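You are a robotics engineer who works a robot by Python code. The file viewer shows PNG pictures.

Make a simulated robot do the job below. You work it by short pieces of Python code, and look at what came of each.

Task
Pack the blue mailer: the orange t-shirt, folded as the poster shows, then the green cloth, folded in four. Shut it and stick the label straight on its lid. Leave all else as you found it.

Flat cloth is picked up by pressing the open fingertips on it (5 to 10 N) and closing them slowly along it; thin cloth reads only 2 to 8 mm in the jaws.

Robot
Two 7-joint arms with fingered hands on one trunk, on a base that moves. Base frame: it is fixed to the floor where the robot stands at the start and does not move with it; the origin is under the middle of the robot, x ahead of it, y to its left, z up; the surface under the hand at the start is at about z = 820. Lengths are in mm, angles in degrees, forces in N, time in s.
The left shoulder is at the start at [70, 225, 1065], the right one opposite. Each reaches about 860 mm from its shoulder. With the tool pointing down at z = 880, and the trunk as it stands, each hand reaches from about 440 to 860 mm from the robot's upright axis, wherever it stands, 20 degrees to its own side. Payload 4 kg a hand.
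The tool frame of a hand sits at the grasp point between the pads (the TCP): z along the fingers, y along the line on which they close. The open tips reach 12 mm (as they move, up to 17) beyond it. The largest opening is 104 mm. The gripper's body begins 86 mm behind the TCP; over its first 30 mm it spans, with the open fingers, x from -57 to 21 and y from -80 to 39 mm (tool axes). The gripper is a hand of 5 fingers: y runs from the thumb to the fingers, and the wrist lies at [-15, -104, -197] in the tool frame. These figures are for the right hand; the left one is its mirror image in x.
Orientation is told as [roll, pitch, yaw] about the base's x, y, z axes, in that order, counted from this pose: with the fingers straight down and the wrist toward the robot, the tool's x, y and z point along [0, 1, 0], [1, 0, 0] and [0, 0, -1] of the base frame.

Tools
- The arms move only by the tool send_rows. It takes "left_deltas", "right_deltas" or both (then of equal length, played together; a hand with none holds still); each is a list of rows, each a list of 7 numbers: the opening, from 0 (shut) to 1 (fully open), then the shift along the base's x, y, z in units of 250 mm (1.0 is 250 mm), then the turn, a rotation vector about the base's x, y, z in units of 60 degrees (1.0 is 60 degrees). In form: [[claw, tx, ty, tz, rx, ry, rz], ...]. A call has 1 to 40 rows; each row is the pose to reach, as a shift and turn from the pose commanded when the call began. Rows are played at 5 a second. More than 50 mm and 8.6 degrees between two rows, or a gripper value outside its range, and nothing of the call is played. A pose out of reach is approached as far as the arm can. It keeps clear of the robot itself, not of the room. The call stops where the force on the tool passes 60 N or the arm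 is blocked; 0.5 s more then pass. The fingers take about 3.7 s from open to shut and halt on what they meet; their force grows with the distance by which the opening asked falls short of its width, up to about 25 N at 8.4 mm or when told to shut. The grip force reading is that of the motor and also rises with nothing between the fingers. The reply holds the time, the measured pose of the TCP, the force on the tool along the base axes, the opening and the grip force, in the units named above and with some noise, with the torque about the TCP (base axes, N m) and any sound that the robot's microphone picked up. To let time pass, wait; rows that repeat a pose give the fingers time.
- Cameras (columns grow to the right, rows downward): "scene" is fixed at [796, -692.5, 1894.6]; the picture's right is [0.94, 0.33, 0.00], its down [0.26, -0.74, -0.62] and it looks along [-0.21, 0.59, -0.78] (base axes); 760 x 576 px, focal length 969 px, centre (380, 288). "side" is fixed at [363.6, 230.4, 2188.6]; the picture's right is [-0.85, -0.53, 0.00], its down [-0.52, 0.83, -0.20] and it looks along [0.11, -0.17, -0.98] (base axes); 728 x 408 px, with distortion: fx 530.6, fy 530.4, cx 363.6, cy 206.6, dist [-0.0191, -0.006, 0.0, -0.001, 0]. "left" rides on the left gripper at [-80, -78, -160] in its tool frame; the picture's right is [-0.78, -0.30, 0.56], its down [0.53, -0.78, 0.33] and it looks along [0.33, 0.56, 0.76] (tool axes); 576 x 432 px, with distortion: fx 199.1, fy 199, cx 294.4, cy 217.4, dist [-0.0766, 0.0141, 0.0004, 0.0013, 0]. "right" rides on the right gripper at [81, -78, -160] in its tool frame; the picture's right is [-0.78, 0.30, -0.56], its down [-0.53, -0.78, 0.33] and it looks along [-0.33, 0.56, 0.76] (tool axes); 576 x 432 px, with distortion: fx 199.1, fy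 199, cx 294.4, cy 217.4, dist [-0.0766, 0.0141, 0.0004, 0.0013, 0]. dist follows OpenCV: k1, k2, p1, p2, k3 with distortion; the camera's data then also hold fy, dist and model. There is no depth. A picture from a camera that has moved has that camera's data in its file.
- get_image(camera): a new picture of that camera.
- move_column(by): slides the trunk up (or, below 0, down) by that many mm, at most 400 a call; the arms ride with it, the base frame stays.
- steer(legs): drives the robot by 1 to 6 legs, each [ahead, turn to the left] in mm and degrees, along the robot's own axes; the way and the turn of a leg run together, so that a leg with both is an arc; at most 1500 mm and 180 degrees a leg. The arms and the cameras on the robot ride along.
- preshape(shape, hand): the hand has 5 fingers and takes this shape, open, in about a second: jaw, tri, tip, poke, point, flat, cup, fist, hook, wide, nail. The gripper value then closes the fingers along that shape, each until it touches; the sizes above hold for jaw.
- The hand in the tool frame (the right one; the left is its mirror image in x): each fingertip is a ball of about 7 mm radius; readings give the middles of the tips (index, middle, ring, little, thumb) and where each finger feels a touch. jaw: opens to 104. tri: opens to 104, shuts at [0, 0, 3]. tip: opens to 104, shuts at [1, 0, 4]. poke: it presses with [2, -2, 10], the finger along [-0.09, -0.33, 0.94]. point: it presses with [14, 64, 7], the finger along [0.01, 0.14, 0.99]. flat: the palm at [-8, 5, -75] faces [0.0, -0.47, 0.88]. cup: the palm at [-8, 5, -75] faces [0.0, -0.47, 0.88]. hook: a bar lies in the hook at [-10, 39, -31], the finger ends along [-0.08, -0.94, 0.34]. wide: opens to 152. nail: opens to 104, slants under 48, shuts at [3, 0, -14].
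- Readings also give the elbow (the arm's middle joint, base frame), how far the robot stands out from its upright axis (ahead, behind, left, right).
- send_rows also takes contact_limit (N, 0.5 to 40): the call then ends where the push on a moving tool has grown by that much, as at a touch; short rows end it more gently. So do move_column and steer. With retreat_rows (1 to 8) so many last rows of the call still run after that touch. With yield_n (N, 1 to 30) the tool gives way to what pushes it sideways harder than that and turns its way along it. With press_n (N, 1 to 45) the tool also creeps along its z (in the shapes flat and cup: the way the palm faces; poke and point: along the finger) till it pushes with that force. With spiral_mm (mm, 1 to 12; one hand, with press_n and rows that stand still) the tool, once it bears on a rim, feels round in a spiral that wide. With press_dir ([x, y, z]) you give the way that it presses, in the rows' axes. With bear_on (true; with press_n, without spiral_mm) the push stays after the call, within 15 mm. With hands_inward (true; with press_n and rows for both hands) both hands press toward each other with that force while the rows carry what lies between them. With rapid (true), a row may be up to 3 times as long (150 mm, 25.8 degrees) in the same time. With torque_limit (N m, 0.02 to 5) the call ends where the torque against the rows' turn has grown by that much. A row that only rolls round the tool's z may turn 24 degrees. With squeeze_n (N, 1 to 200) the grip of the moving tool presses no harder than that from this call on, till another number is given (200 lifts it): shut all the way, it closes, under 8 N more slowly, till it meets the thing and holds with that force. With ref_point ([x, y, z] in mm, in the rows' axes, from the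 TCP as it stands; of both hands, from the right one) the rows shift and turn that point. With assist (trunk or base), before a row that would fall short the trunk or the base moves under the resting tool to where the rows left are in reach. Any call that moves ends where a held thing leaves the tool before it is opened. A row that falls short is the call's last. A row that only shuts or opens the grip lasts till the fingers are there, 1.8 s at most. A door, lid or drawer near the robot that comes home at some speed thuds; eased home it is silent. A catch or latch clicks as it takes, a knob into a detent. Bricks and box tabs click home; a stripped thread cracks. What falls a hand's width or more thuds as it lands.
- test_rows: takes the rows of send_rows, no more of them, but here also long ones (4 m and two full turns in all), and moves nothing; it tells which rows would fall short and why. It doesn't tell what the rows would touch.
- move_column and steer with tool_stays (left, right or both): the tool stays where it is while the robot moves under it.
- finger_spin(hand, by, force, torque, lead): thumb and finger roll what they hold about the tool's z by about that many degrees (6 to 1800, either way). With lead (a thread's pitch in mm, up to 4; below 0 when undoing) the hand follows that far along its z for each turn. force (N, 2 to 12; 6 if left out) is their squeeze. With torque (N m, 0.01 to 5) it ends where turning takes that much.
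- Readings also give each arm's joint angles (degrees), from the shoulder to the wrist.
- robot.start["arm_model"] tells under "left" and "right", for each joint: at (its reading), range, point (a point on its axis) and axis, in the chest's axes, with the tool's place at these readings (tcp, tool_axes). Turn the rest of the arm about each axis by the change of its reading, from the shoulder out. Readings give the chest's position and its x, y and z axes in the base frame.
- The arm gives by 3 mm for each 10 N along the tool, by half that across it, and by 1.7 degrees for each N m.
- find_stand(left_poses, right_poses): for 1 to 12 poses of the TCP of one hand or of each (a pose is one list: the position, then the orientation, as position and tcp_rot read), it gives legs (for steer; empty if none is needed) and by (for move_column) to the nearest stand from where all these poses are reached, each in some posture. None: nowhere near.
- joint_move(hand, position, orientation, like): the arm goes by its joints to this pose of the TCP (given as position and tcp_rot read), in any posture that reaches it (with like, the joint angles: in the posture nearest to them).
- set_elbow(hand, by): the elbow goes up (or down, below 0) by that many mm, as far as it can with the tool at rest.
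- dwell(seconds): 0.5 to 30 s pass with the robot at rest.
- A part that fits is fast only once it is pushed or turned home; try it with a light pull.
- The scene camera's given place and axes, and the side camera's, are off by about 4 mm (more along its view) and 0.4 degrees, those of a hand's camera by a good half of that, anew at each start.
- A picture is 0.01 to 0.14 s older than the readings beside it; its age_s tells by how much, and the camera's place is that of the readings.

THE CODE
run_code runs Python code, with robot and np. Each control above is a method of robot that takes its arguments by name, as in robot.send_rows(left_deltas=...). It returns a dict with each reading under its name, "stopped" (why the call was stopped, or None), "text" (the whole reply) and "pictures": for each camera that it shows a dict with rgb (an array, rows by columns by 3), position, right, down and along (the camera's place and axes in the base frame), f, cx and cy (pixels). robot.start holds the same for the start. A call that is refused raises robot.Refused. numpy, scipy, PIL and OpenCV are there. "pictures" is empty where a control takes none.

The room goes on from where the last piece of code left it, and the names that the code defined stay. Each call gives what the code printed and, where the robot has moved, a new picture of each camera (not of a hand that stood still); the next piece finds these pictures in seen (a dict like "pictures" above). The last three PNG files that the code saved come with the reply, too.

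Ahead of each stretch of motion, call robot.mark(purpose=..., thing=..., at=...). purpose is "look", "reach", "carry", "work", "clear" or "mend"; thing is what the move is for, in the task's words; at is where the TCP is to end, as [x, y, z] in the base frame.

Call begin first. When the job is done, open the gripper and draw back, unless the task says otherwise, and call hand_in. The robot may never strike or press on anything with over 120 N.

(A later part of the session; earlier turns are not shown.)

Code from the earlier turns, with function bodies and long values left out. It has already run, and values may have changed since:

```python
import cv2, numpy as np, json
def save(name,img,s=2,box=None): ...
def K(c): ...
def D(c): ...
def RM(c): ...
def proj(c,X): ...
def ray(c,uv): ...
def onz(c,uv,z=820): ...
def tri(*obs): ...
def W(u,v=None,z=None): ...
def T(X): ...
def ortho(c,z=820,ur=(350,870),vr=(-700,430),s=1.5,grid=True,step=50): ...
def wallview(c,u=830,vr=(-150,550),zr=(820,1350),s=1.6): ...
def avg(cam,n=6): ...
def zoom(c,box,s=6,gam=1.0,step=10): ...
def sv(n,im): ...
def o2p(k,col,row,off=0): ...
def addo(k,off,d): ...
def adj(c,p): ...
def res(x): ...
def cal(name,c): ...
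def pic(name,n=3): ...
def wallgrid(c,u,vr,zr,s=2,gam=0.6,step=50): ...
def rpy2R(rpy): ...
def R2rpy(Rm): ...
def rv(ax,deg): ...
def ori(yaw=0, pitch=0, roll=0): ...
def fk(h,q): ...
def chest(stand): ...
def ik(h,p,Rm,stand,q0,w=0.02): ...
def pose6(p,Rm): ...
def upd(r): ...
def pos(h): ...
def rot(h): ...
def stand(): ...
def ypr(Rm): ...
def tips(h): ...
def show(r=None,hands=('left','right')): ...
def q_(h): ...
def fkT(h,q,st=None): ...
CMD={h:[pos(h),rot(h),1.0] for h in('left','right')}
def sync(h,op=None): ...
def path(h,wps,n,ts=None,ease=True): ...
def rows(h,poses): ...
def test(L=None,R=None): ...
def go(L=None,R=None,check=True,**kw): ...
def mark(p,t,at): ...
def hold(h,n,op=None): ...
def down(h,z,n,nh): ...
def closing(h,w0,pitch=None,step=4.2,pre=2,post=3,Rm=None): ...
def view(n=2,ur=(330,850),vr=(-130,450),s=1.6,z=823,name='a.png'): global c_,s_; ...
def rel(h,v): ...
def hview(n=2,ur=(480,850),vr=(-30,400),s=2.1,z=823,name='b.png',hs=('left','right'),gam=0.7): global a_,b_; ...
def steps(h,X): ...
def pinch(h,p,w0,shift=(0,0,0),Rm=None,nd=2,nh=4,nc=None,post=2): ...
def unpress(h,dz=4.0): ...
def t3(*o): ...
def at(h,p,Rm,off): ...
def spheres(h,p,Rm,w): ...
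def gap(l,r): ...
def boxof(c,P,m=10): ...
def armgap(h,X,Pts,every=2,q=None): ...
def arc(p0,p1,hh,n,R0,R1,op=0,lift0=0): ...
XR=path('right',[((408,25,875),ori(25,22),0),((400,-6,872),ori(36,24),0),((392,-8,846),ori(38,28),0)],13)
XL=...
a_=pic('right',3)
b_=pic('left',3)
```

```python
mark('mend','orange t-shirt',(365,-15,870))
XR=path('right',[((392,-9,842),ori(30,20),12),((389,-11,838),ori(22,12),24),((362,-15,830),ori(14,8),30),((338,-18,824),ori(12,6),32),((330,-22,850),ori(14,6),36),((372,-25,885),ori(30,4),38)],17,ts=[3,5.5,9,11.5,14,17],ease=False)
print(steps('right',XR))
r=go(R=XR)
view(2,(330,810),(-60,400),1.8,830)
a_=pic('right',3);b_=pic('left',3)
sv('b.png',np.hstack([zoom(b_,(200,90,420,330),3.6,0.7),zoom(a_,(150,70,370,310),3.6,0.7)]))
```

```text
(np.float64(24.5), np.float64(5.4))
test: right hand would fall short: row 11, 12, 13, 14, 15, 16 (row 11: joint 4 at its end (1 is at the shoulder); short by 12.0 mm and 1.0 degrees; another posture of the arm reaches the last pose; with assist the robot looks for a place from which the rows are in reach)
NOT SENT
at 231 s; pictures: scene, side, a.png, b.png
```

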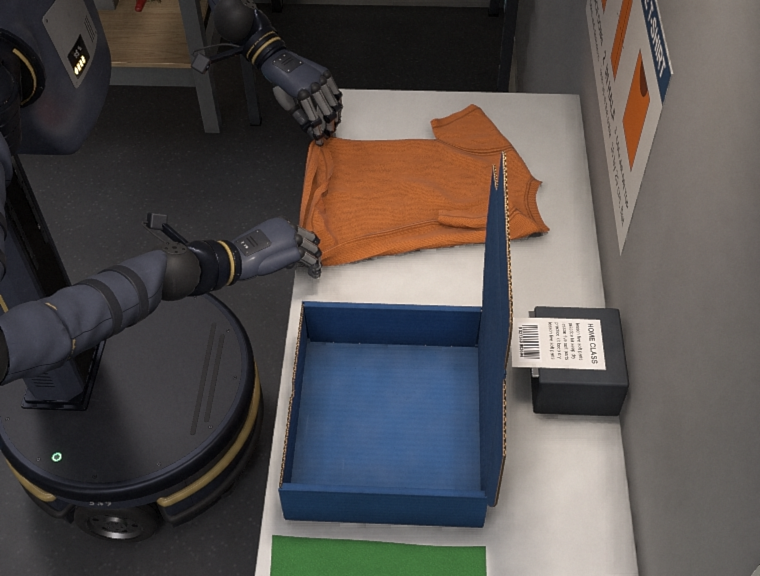

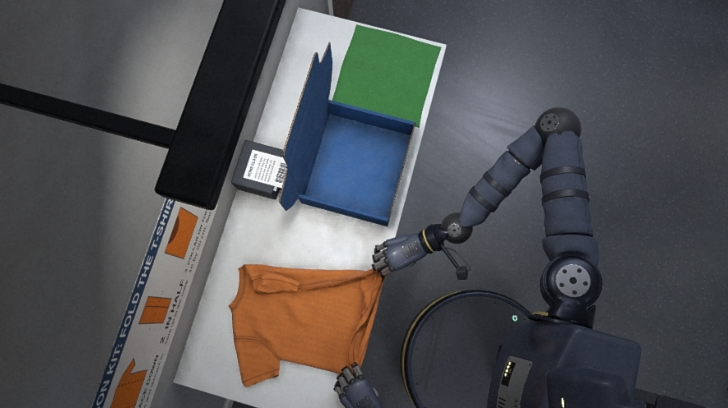

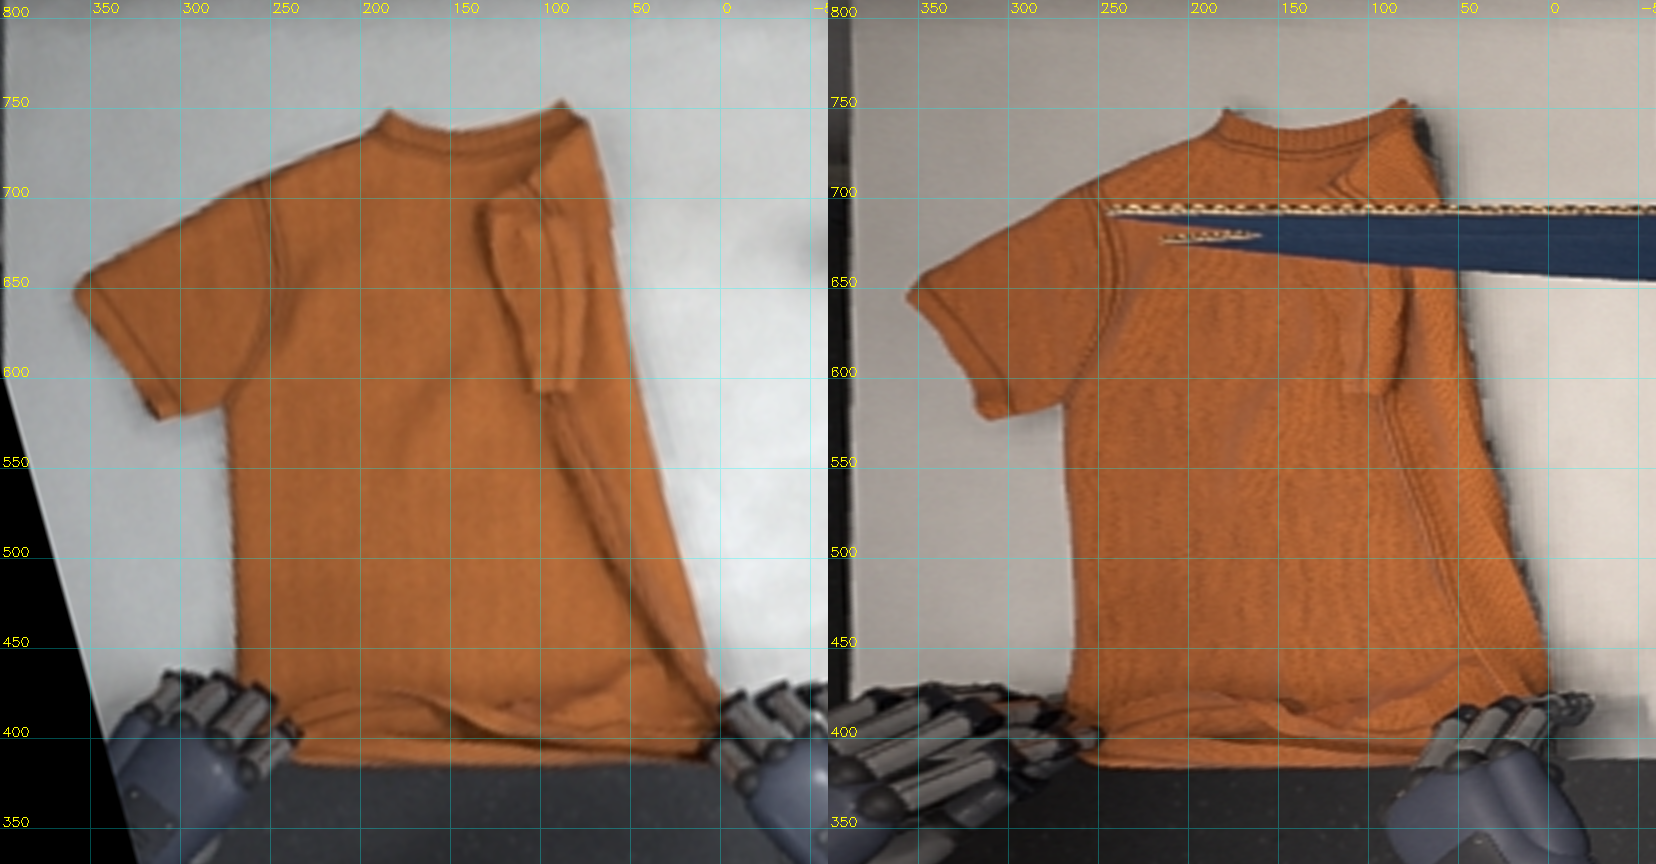

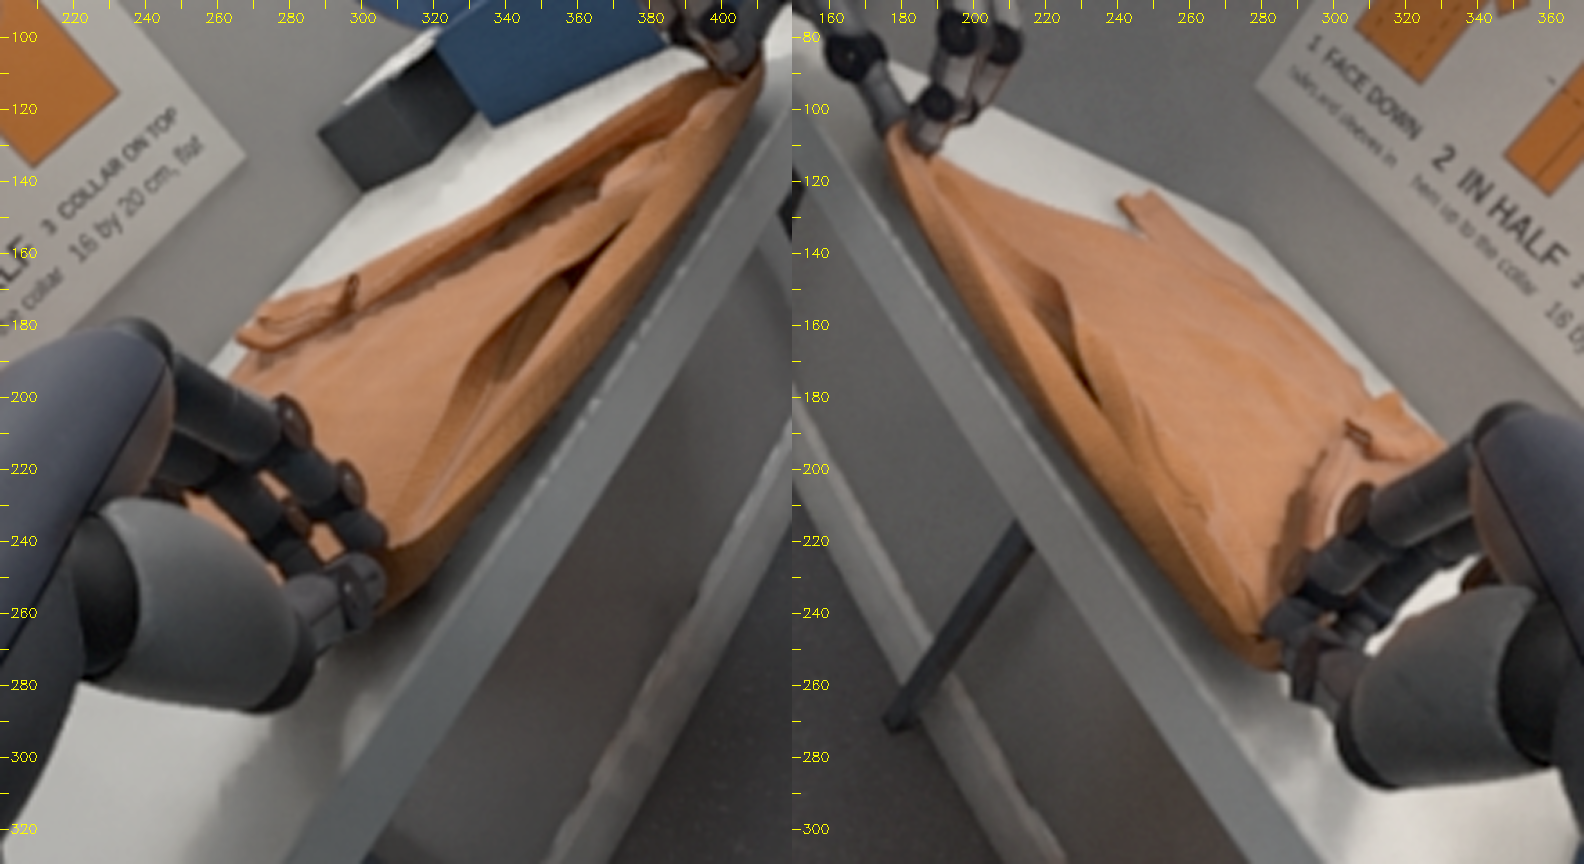

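```python
XR=path('right',[((392,-9,842),ori(34,18),12),((389,-11,838),ori(30,6),24),((365,-16,831),ori(26,-4),30),((344,-20,826),ori(26,-10),32),((338,-24,850),ori(28,-12),36),((375,-28,885),ori(36,-6),38)],17,ts=[3,5.5,9,11.5,14,17],ease=False)
print(steps('right',XR))
r=go(R=XR)
if r:
  view(2,(330,810),(-60,400),1.8,830)
  a_=pic('right',3);b_=pic('left',3)
  sv('b.png',np.hstack([zoom(b_,(200,90,420,330),3.6,0.7),zoom(a_,(150,70,370,310),3.6,0.7)]))
```

```text
(np.float64(22.4), np.float64(5.1))
test: every row is in reach
t 234.8 stopped: None
  > right joints allow a turn about the tool's z of: [120.0, -210.0]
stand [ -30.5  176.9   -0.2 1147.8]
right [375.9 -27.8 885.7] ypr [35.9 -6.2 -0.2] F [-3.4  1.1 -1.7] w 37.7 g 0.2 elbow [ 172. -350. 1177.] q [ 106.   68. -121.  134.   64.  -49.   38.]
at 235 s; pictures: scene, right, side, a.png, b.png
```

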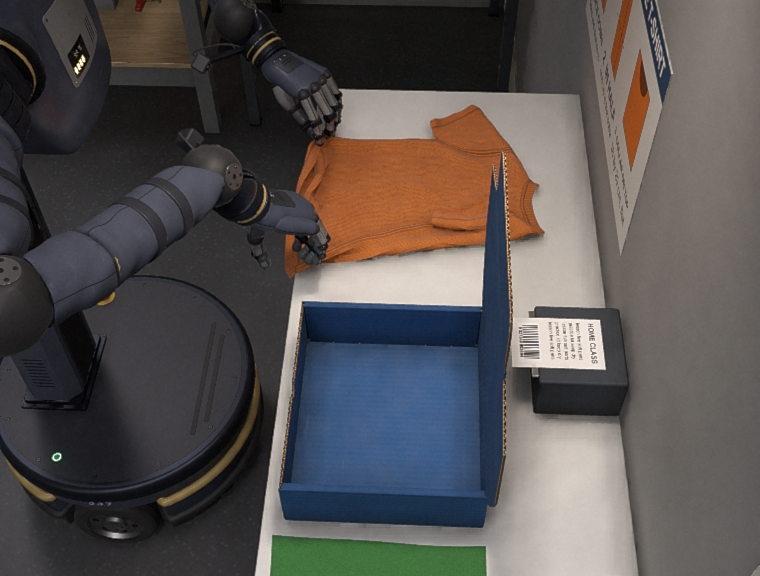

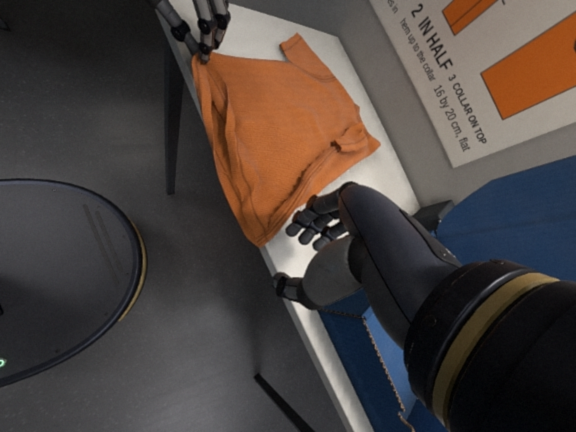

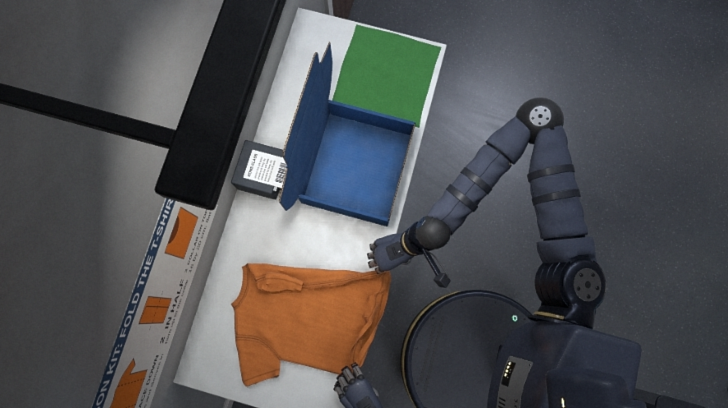

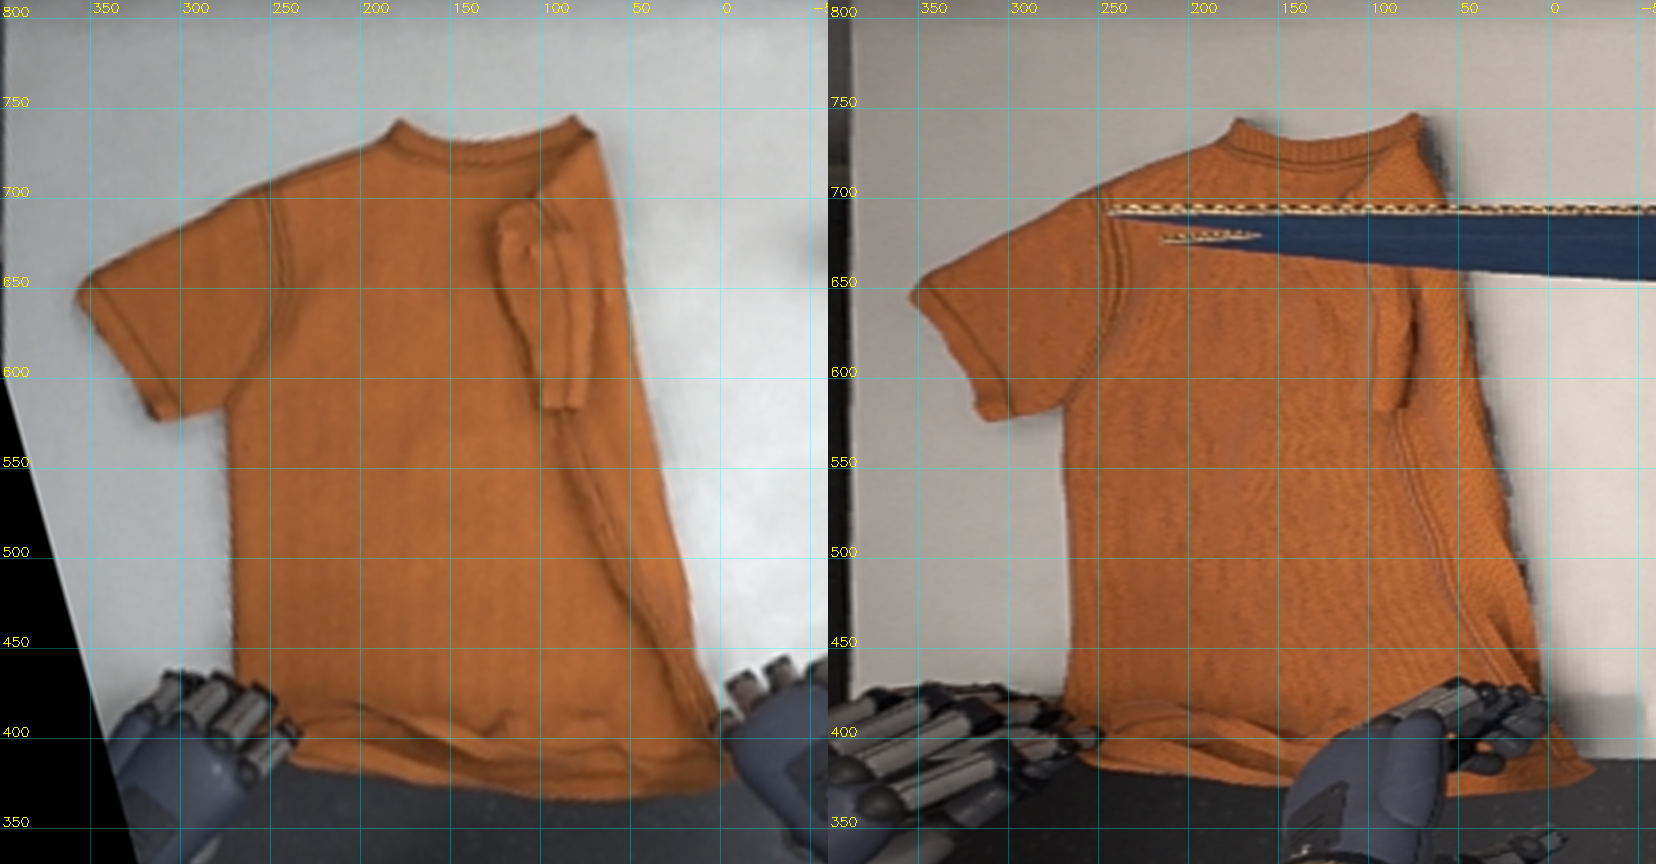

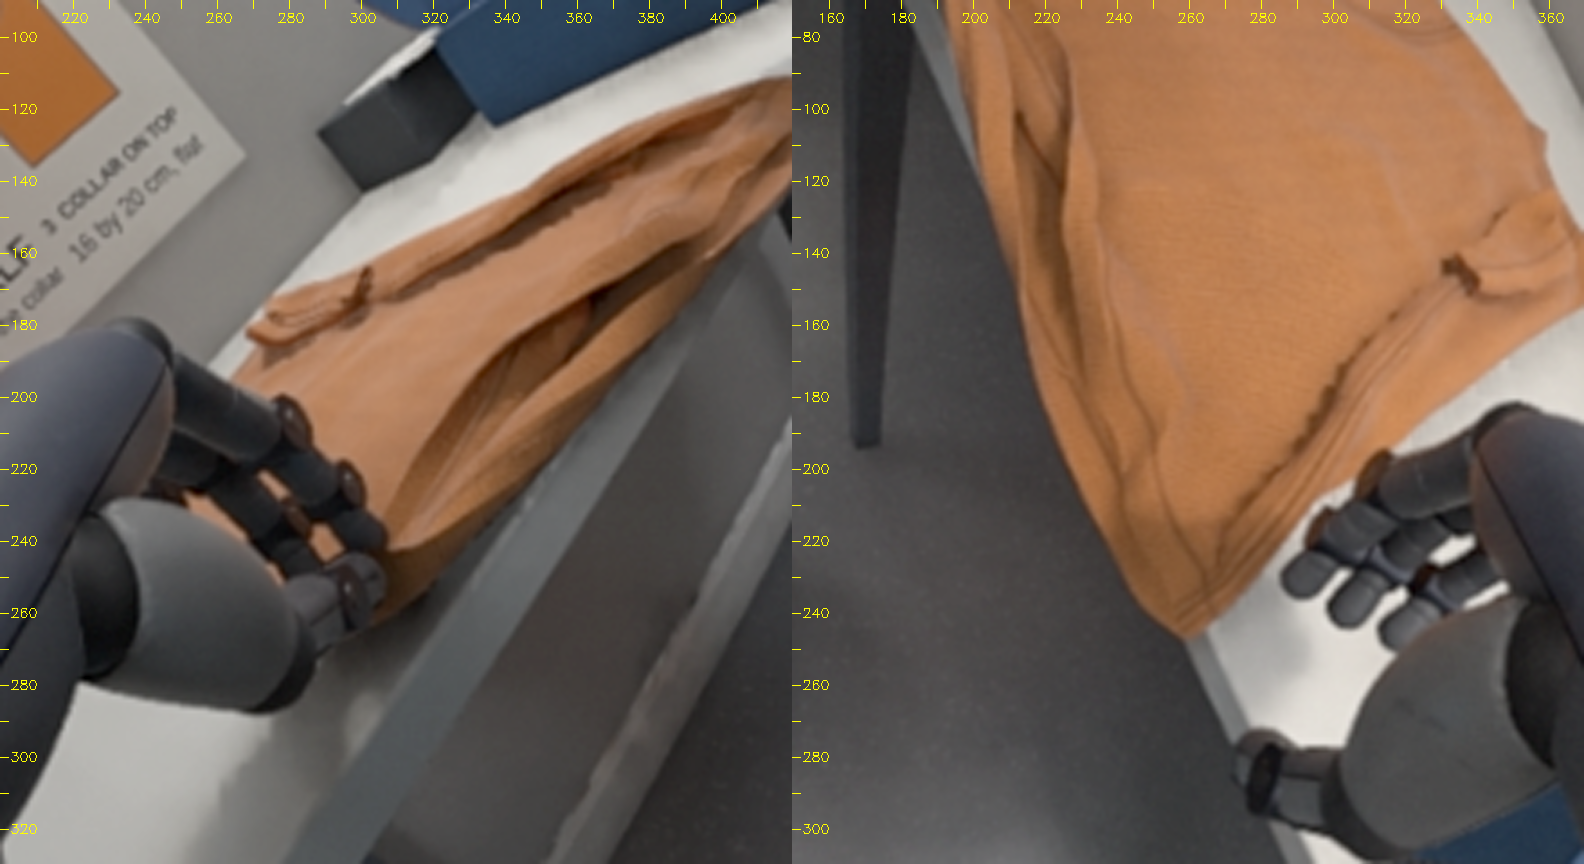

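```python
mark('mend','orange t-shirt',(388,-8,838))
XL=path('left',[((396,256,842),ori(-36,18),12),((392,259,838),ori(-32,6),24),((367,266,831),ori(-28,-4),30),((344,272,826),ori(-28,-10),32),((338,277,852),ori(-30,-12),36),((420,300,905),ori(-45,-4),40),((560,335,915),ori(-62,2),40)],24,ts=[3,5.5,9,11.5,14,19,24],ease=False)
XR=hold('right',14)+path('right',[((383,-14,862),ori(43,-3),36),((388,-8,838),ori(45,-1),36)],10)
print(steps('left',XL))
r=go(XL,XR)
if r:
  view(2,(330,810),(-60,400),1.8,830)
  a_=pic('right',3);b_=pic('left',3)
  sv('b.png',np.hstack([zoom(b_,(200,120,480,425),2.83,0.7)[:863],zoom(a_,(150,100,370,340),3.6,0.7)[:863]]))
```

```text
(np.float64(33.8), np.float64(5.1))
test: every row is in reach
t 240.2 stopped: None
  > left joints allow a turn about the tool's z of: [140.0, -210.0]
  > right joints allow a turn about the tool's z of: [130.0, -10.0]
stand [ -31.   176.9   -0.2 1146.4]
left [560.5 334.8 914.4] ypr [-62.1   2.    0.2] F [-0.9 -0.5  0.3] w 38.5 g 0.0 elbow [ 273.  618. 1056.] q [ 66.  44. -62.  89.  88. -65. -25.]
right [388.1  -7.8 837.9] ypr [45.1 -1.  -0.3] F [-2.2  0.8 -1.7] w 37.0 g 0.1 elbow [ 192. -341. 1158.] q [  98.   65. -123.  129.   55.  -36.   34.]
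at 240 s; pictures: scene, right, left, side, a.png, b.png
```

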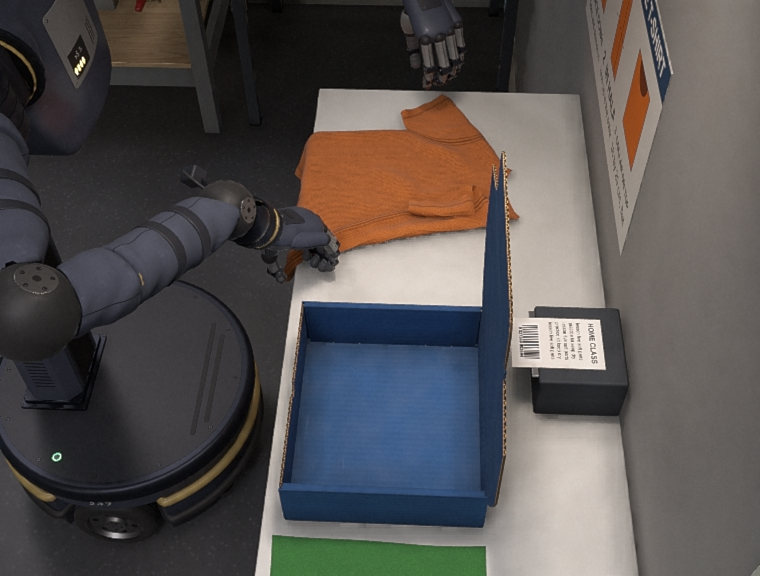

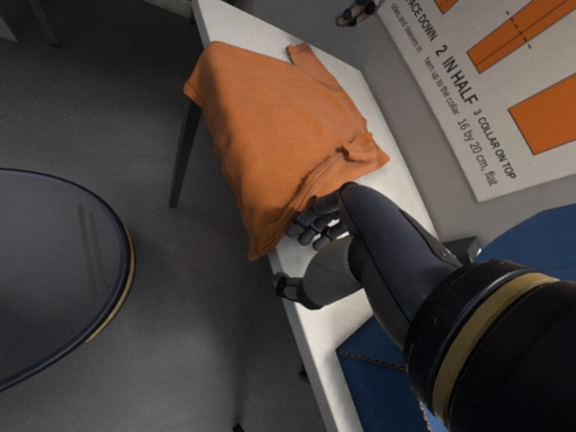

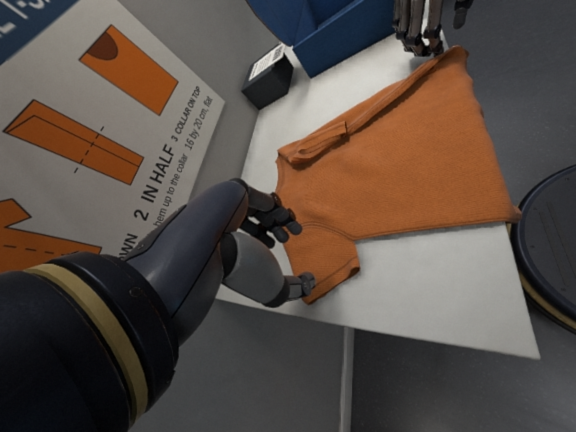

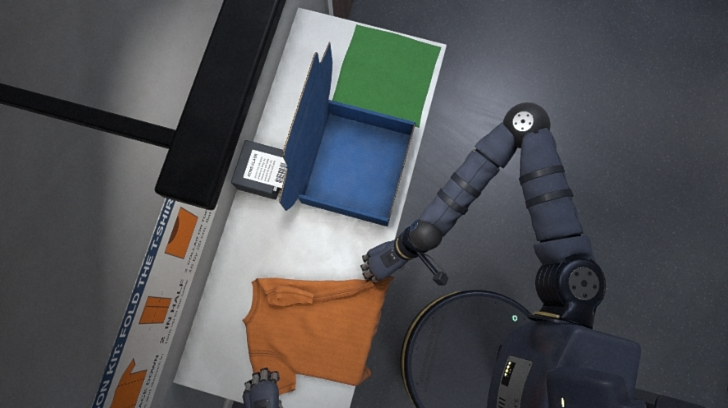

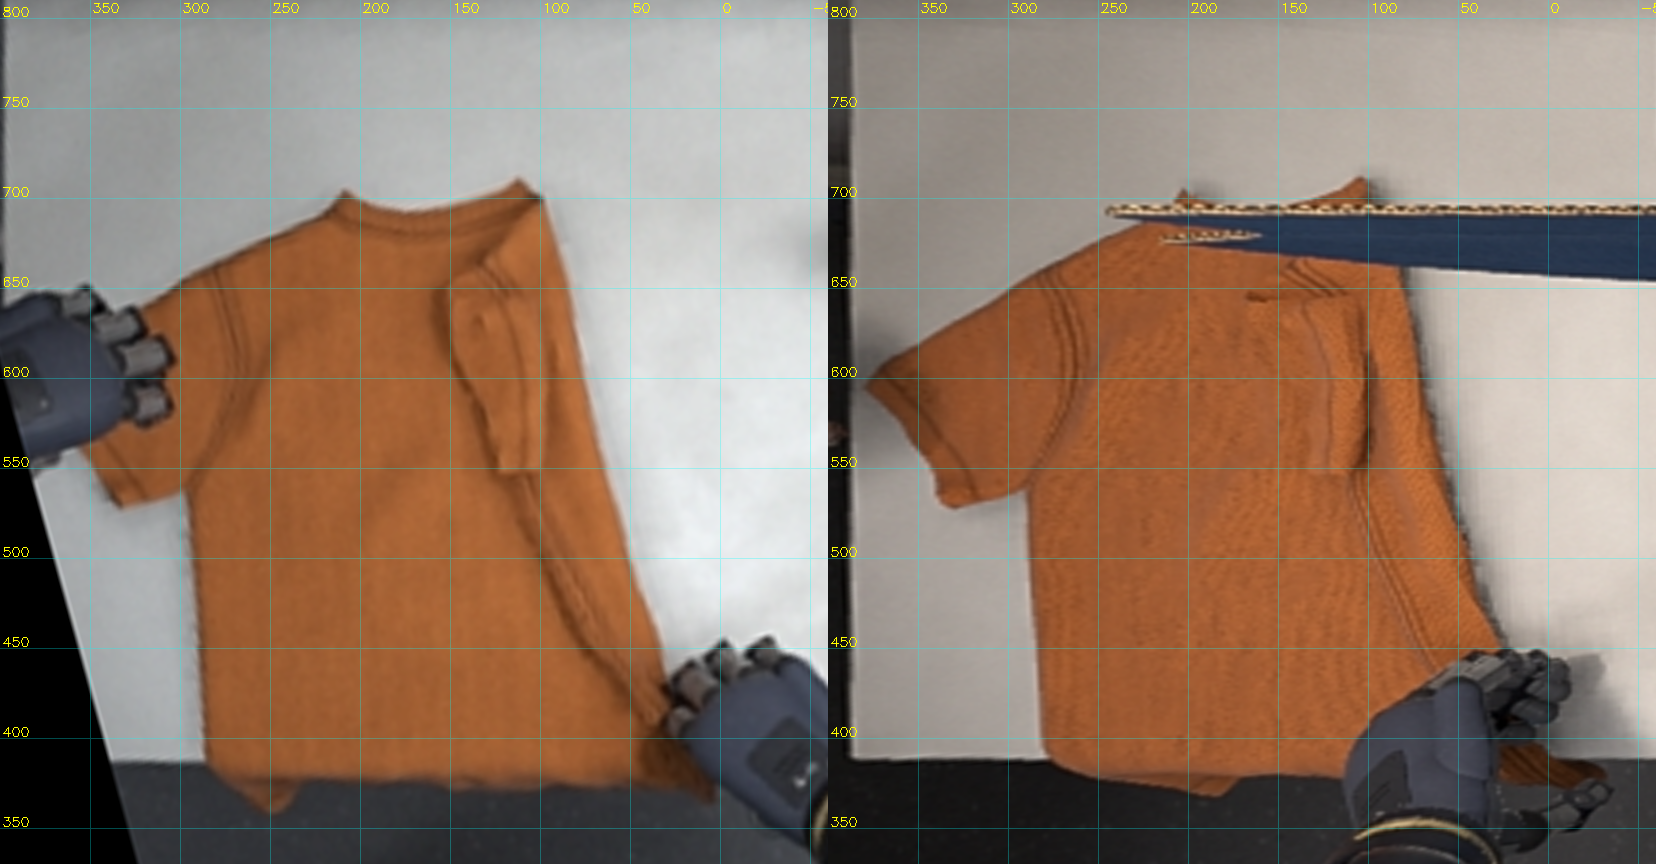

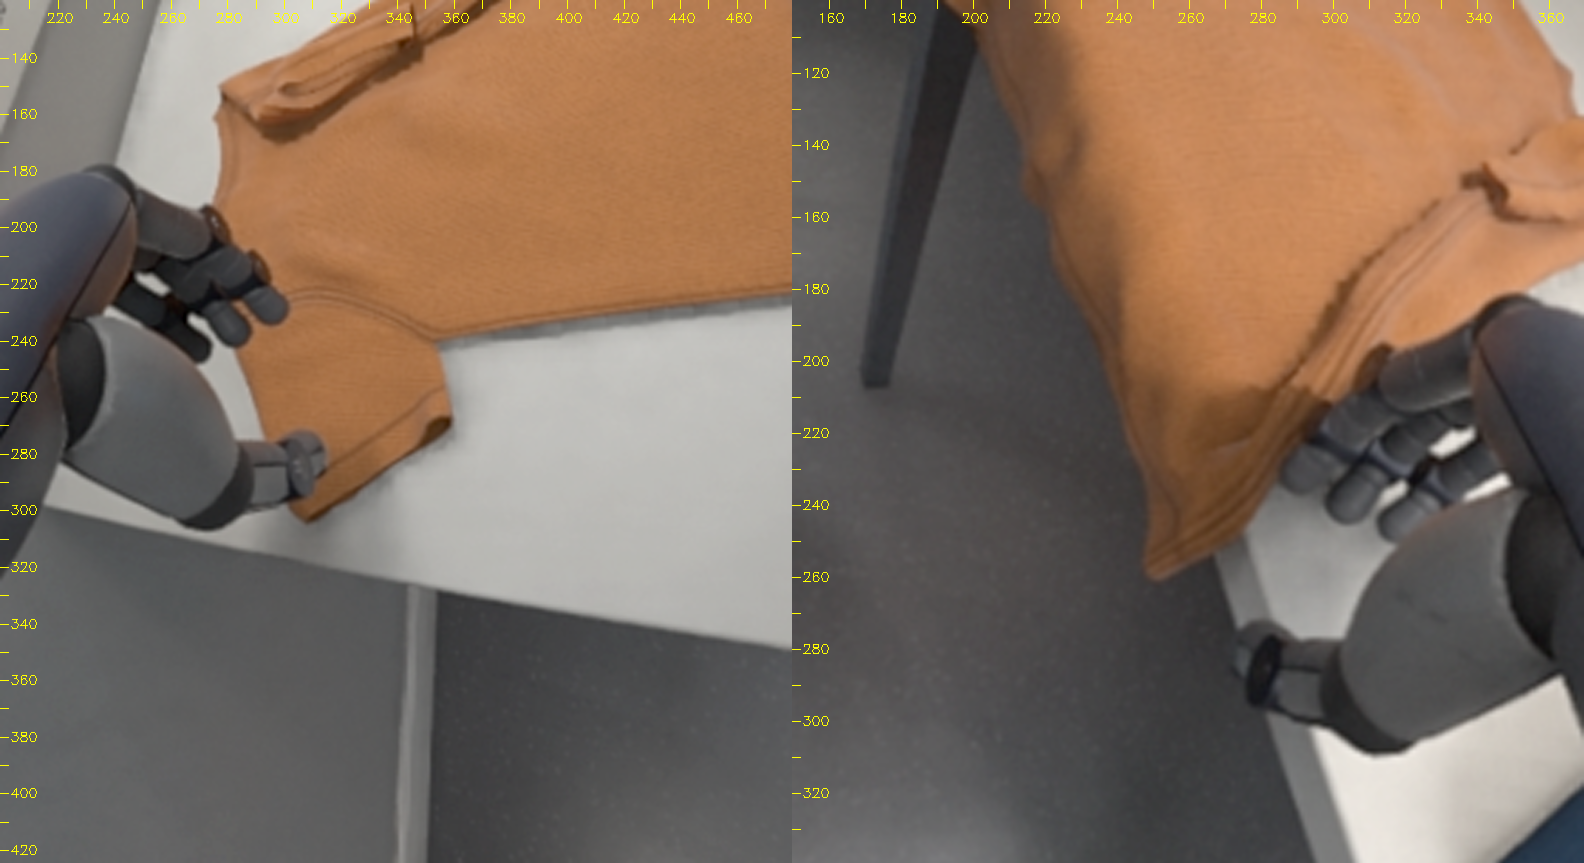

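```python
mark('mend','orange t-shirt',(690,175,833))
XL=path('left',[((590,260,895),ori(-65,1),60),((605,205,862),ori(-70,0),70),((607,200,839),ori(-70,0),70)],11)
XR=path('right',[((390,-25,865),None,36),((405,-40,880),None,36)],11)
r=go(XL,XR)
XL=hold('left',3)+path('left',[((692,178,837),ori(-73,0),70)],11)
r=go(XL,check=False,press_n=4,press_dir=[0,0,-1])
view(2,(330,810),(-60,400),1.8,830)
hview(2,(350,550),(-70,130),4,826,hs=('right',))
```

```text
test: every row is in reach
t 242.9 stopped: None
  > left joints allow a turn about the tool's z of: [40.0, -150.0]
  > right joints allow a turn about the tool's z of: [140.0, -190.0]
stand [ -30.5  176.8   -0.2 1145.7]
left [607.9 200.1 838. ] ypr [-70.1  -0.2  -0.1] F [ 1.5 -2.4  0.7] w 70.6 g 0.1 elbow [ 337.  488. 1030.] q [ 67.  18. -68.  63.  84. -61. -35.]
right [405.3 -39.8 880.1] ypr [45.1 -1.  -0.3] F [-2.4  2.7 -1.1] w 37.0 g 0.0 elbow [ 160. -355. 1171.] q [ 106.   71. -123.  127.   73.  -38.   17.]
t 245.8 stopped: None
  > left hand out of reach, approached as far as the arm can: row 12 (row 12: the arm is stretched; short by 4.0 mm and 0.0 degrees)
  > left joints allow a turn about the tool's z of: [0.0, 0.0]
stand [ -31.4  177.5   -0.2 1145.8]
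left [676.2 181.4 833.1] ypr [-72.7   0.4   0. ] F [-2.  -1.3  4.3] w 70.3 g 0.1 elbow [ 360.  349. 1082.] q [ 77.  -6. -60.  10.  92. -65. -68.]
at 246 s; pictures: scene, right, left, side, a.png, b.png
```

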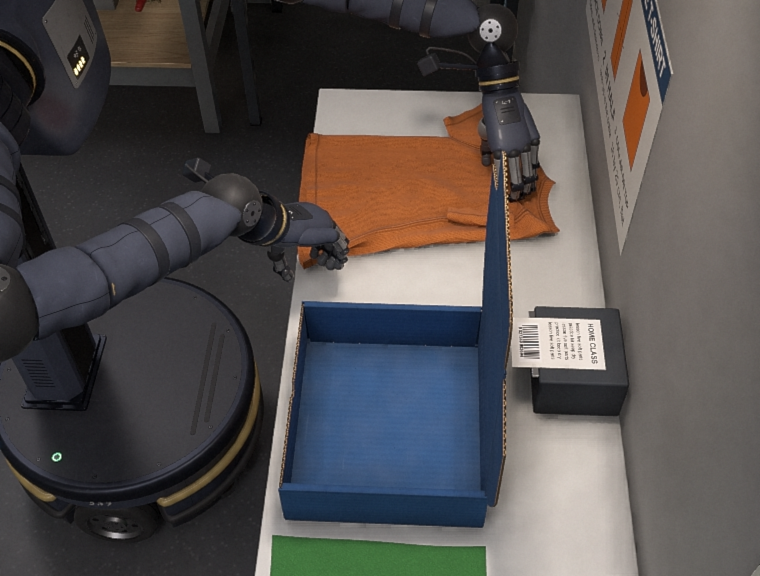

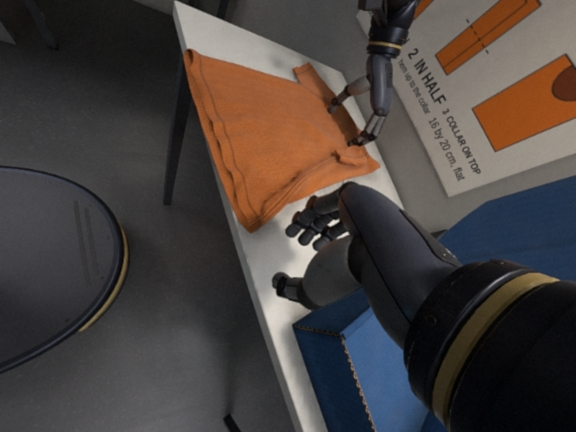

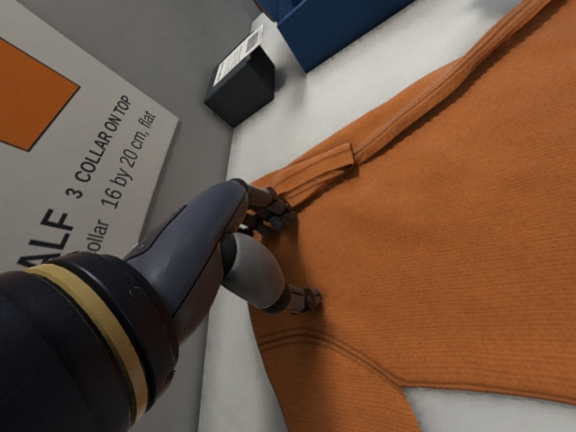

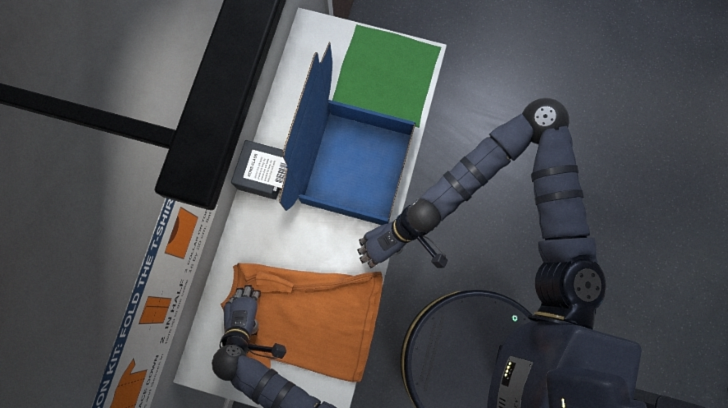

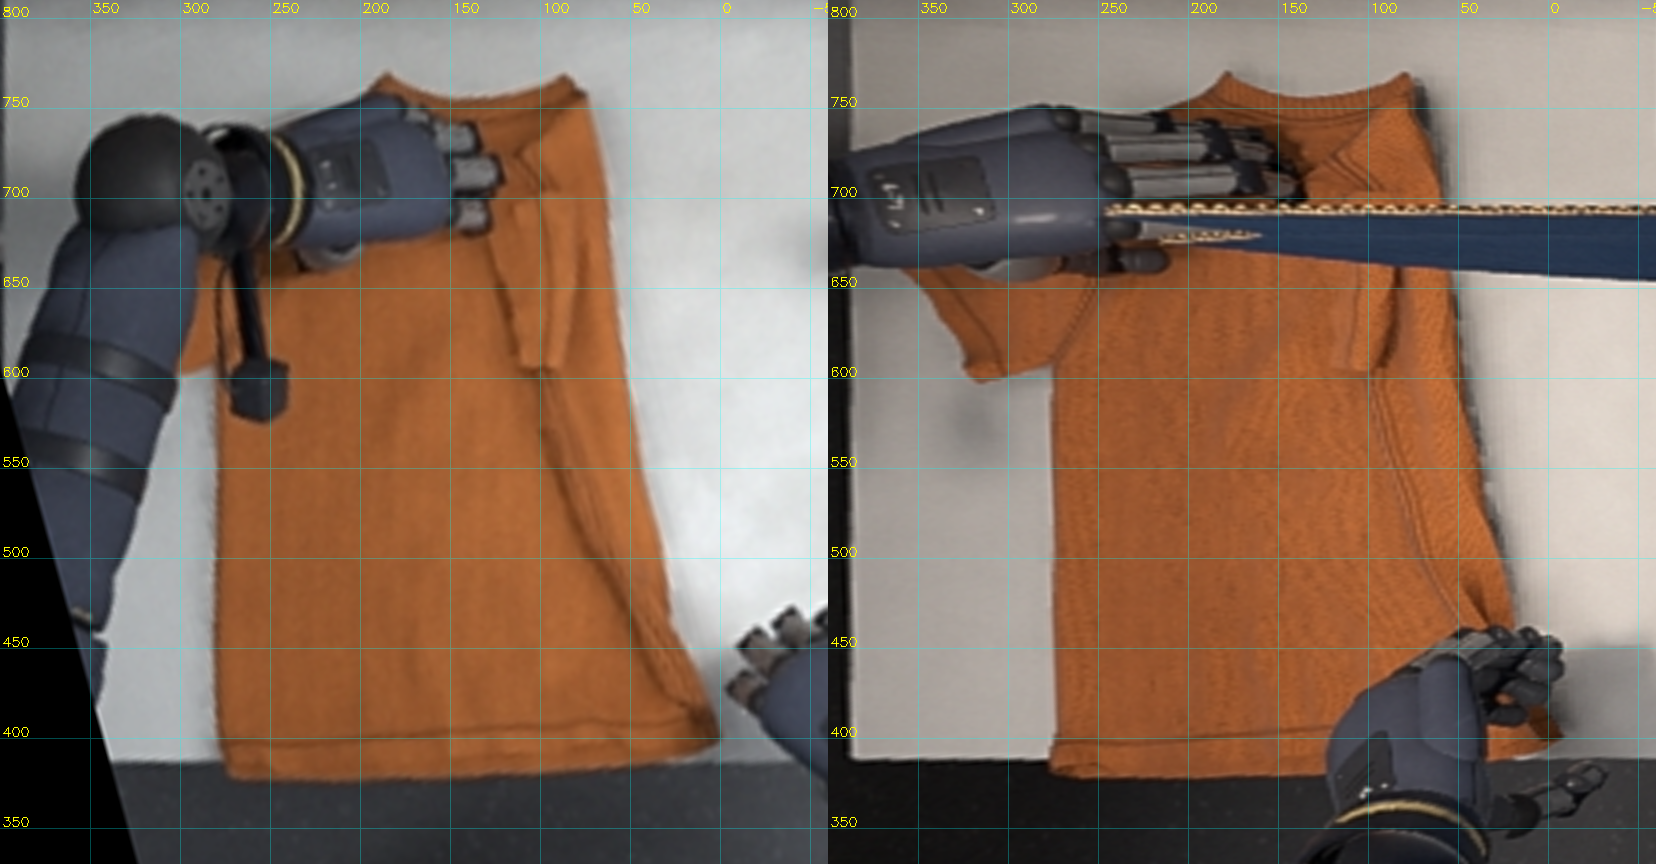

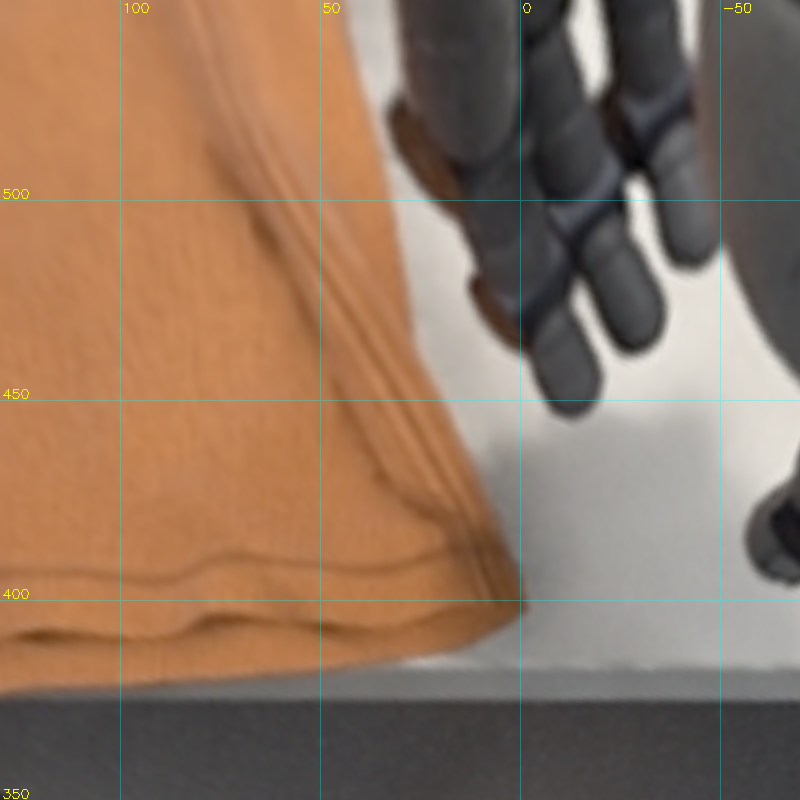

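```python
mark('mend','orange t-shirt',(406,12,835))
XR=path('right',[((406,0,868),ori(60,-1),38),((406,11,839),ori(68,-1),38)],8)
r=go(R=XR)
r=go(R=pinch('right',(406,11,835),38,shift=(2,6,0),nc=8,nh=2),check=False,press_n=7,press_dir=[0,0,-1])
a_=pic('right',2);sv('b.png',zoom(a_,(190,170,370,330),4.4,0.7))
```

```text
test: every row is in reach
t 248.0 stopped: None
  > right joints allow a turn about the tool's z of: [0.0, -180.0]
stand [ -31.2  176.7   -0.2 1145.5]
right [406.6  11.3 838.8] ypr [68.  -0.8 -0.3] F [-1.3  0.4 -0.9] w 37.9 g 0.0 elbow [ 223. -322. 1166.] q [ 100.   59. -123.  118.   92.  -30.  -15.]
t 252.1 stopped: None
  > left_mean force: [-0.75, -2.41, 4.73]
  > right_mean force: [0.01, -0.27, 7.34]
  > right joints allow a turn about the tool's z of: [0.0, -180.0]
stand [ -31.8  176.9   -0.2 1145.5]
right [408.1  17.7 831.9] ypr [67.9 -0.6 -0.4] F [-1.2  0.6  7.3] w 5.8 g 25.2 elbow [ 230. -318. 1162.] q [  98.   57. -123.  118.   90.  -29.  -13.]
at 252 s; pictures: scene, right, left, side, b.png
```

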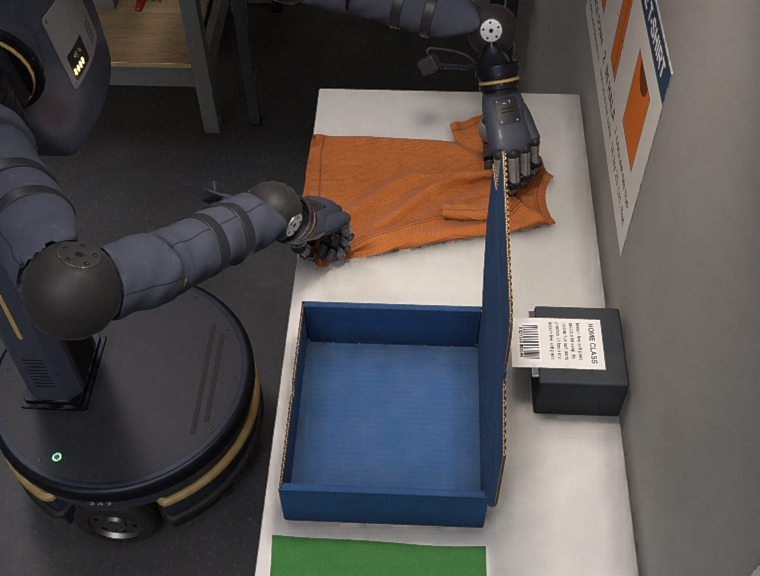

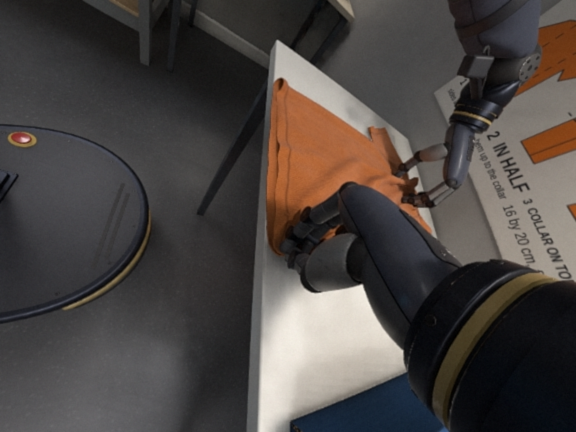

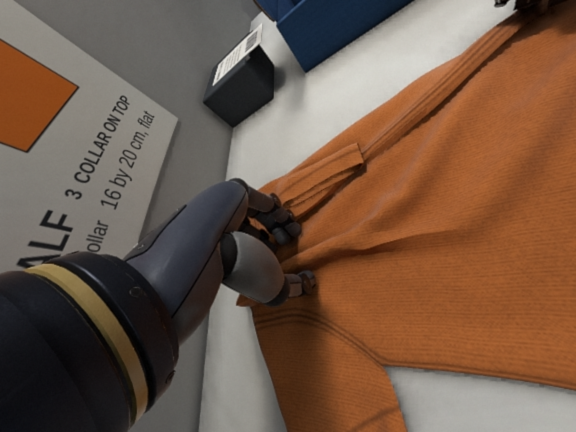

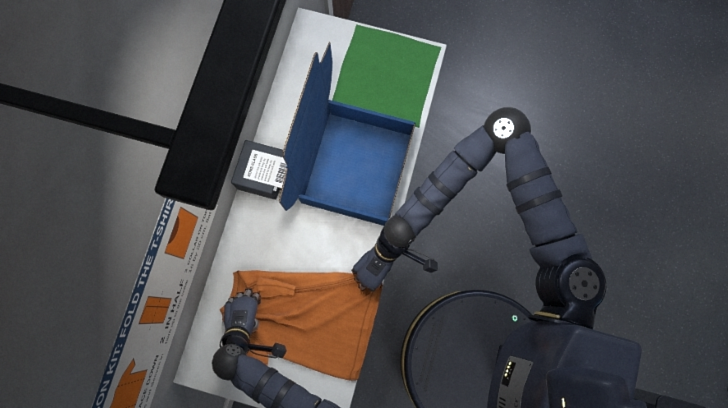

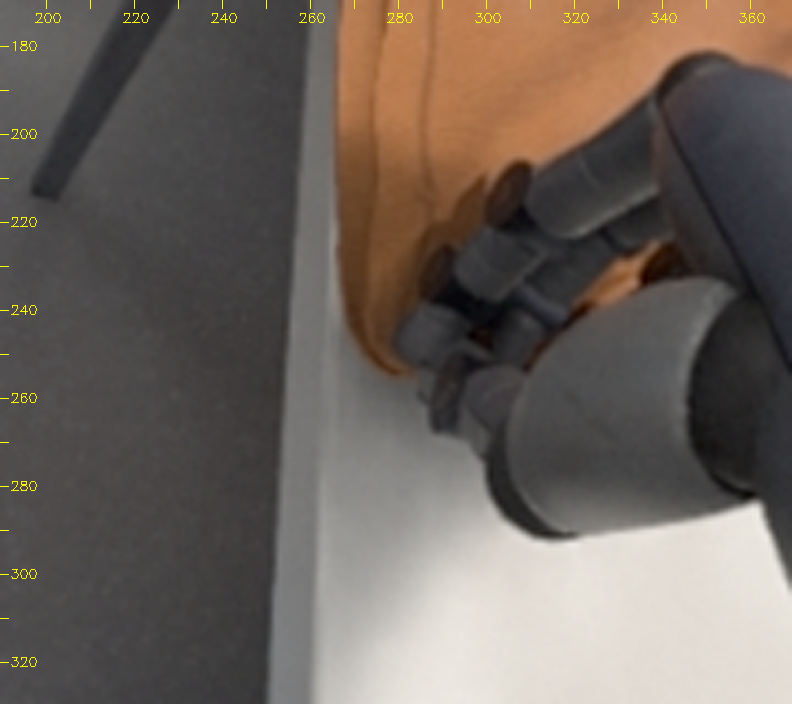

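```python
print(r['text'][:1800]); print(tips('left'),pos('left'),CMD['left'])
view(2,(330,810),(-60,400),1.8,830)
```

```text
t: 252.1
left_position: [596.0, 366.6, 833.5]
left_tcp_rot: [0.0, -0.1, -56.1]
left_contact_force: [-0.6, -2.3, 4.3]
left_mean force: [-0.75, -2.41, 4.73]
left_ft_torque: [0.12, -0.07, 0.05]
left_gripper_width: 35.3
left_grip_force: 0.7
left_shape: jaw
left_fingertips: [[-6.2, 25.4, 3.8], [11.1, 24.0, 3.9], [26.1, 19.5, -0.3], [43.3, 21.6, -11.9], [-0.5, -26.7, 2.7]]
left_joint angles: [77.5, -7.0, -60.2, 7.7, 92.2, -64.8, -69.1]
left_elbow: [247.0, 432.0, 1085.0]
right_position: [386.0, 133.5, 831.9]
right_tcp_rot: [-0.4, 0.6, 84.5]
right_contact_force: [-1.3, 0.2, 7.3]
right_mean force: [0.01, -0.27, 7.34]
right_ft_torque: [-0.02, 0.09, 0.05]
right_gripper_width: 5.8
right_grip_force: 25.2
right_shape: jaw
right_fingertips: [[6.9, 5.5, 1.6], [-10.6, 9.5, 2.3], [-28.3, 5.8, -0.3], [-43.3, 8.2, -12.3], [-0.8, -0.1, -0.7]]
right_joint angles: [98.2, 57.3, -122.6, 117.8, 89.5, -29.4, -12.8]
right_elbow: [311.0, -239.0, 1162.0]
right joints allow a turn about the tool's z of: [0.0, -180.0]
trunk travel left (down, up): [-641.0, 299.0]
robot x, y, heading: [-77.3, 162.4, 16.6]
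stands out: [770.0, 270.0, 310.0, 570.0]
chest position: [-81.0, 160.4, 1145.5]
chest axes: [[0.9592, 0.2829, 0.0011], [-0.2829, 0.9592, 0.0], [-0.0011, -0.0003, 1.0]]
[[677.5 154.9 829.7]
 [693.6 161.4 829.6]
 [706.6 170.2 833.8]
 [723.7 173.3 845.4]
 [667.5 206.4 830.8]] [675.9 181.1 833.5] [array([676.2, 181.4, 833.1]), array([[ 0.8,  0.6,  0. ],
       [ 0.6, -0.8, -0. ],
       [-0. ,  0. , -1. ]]), 0.6730769230769231]
at 252 s; pictures: a.png
```

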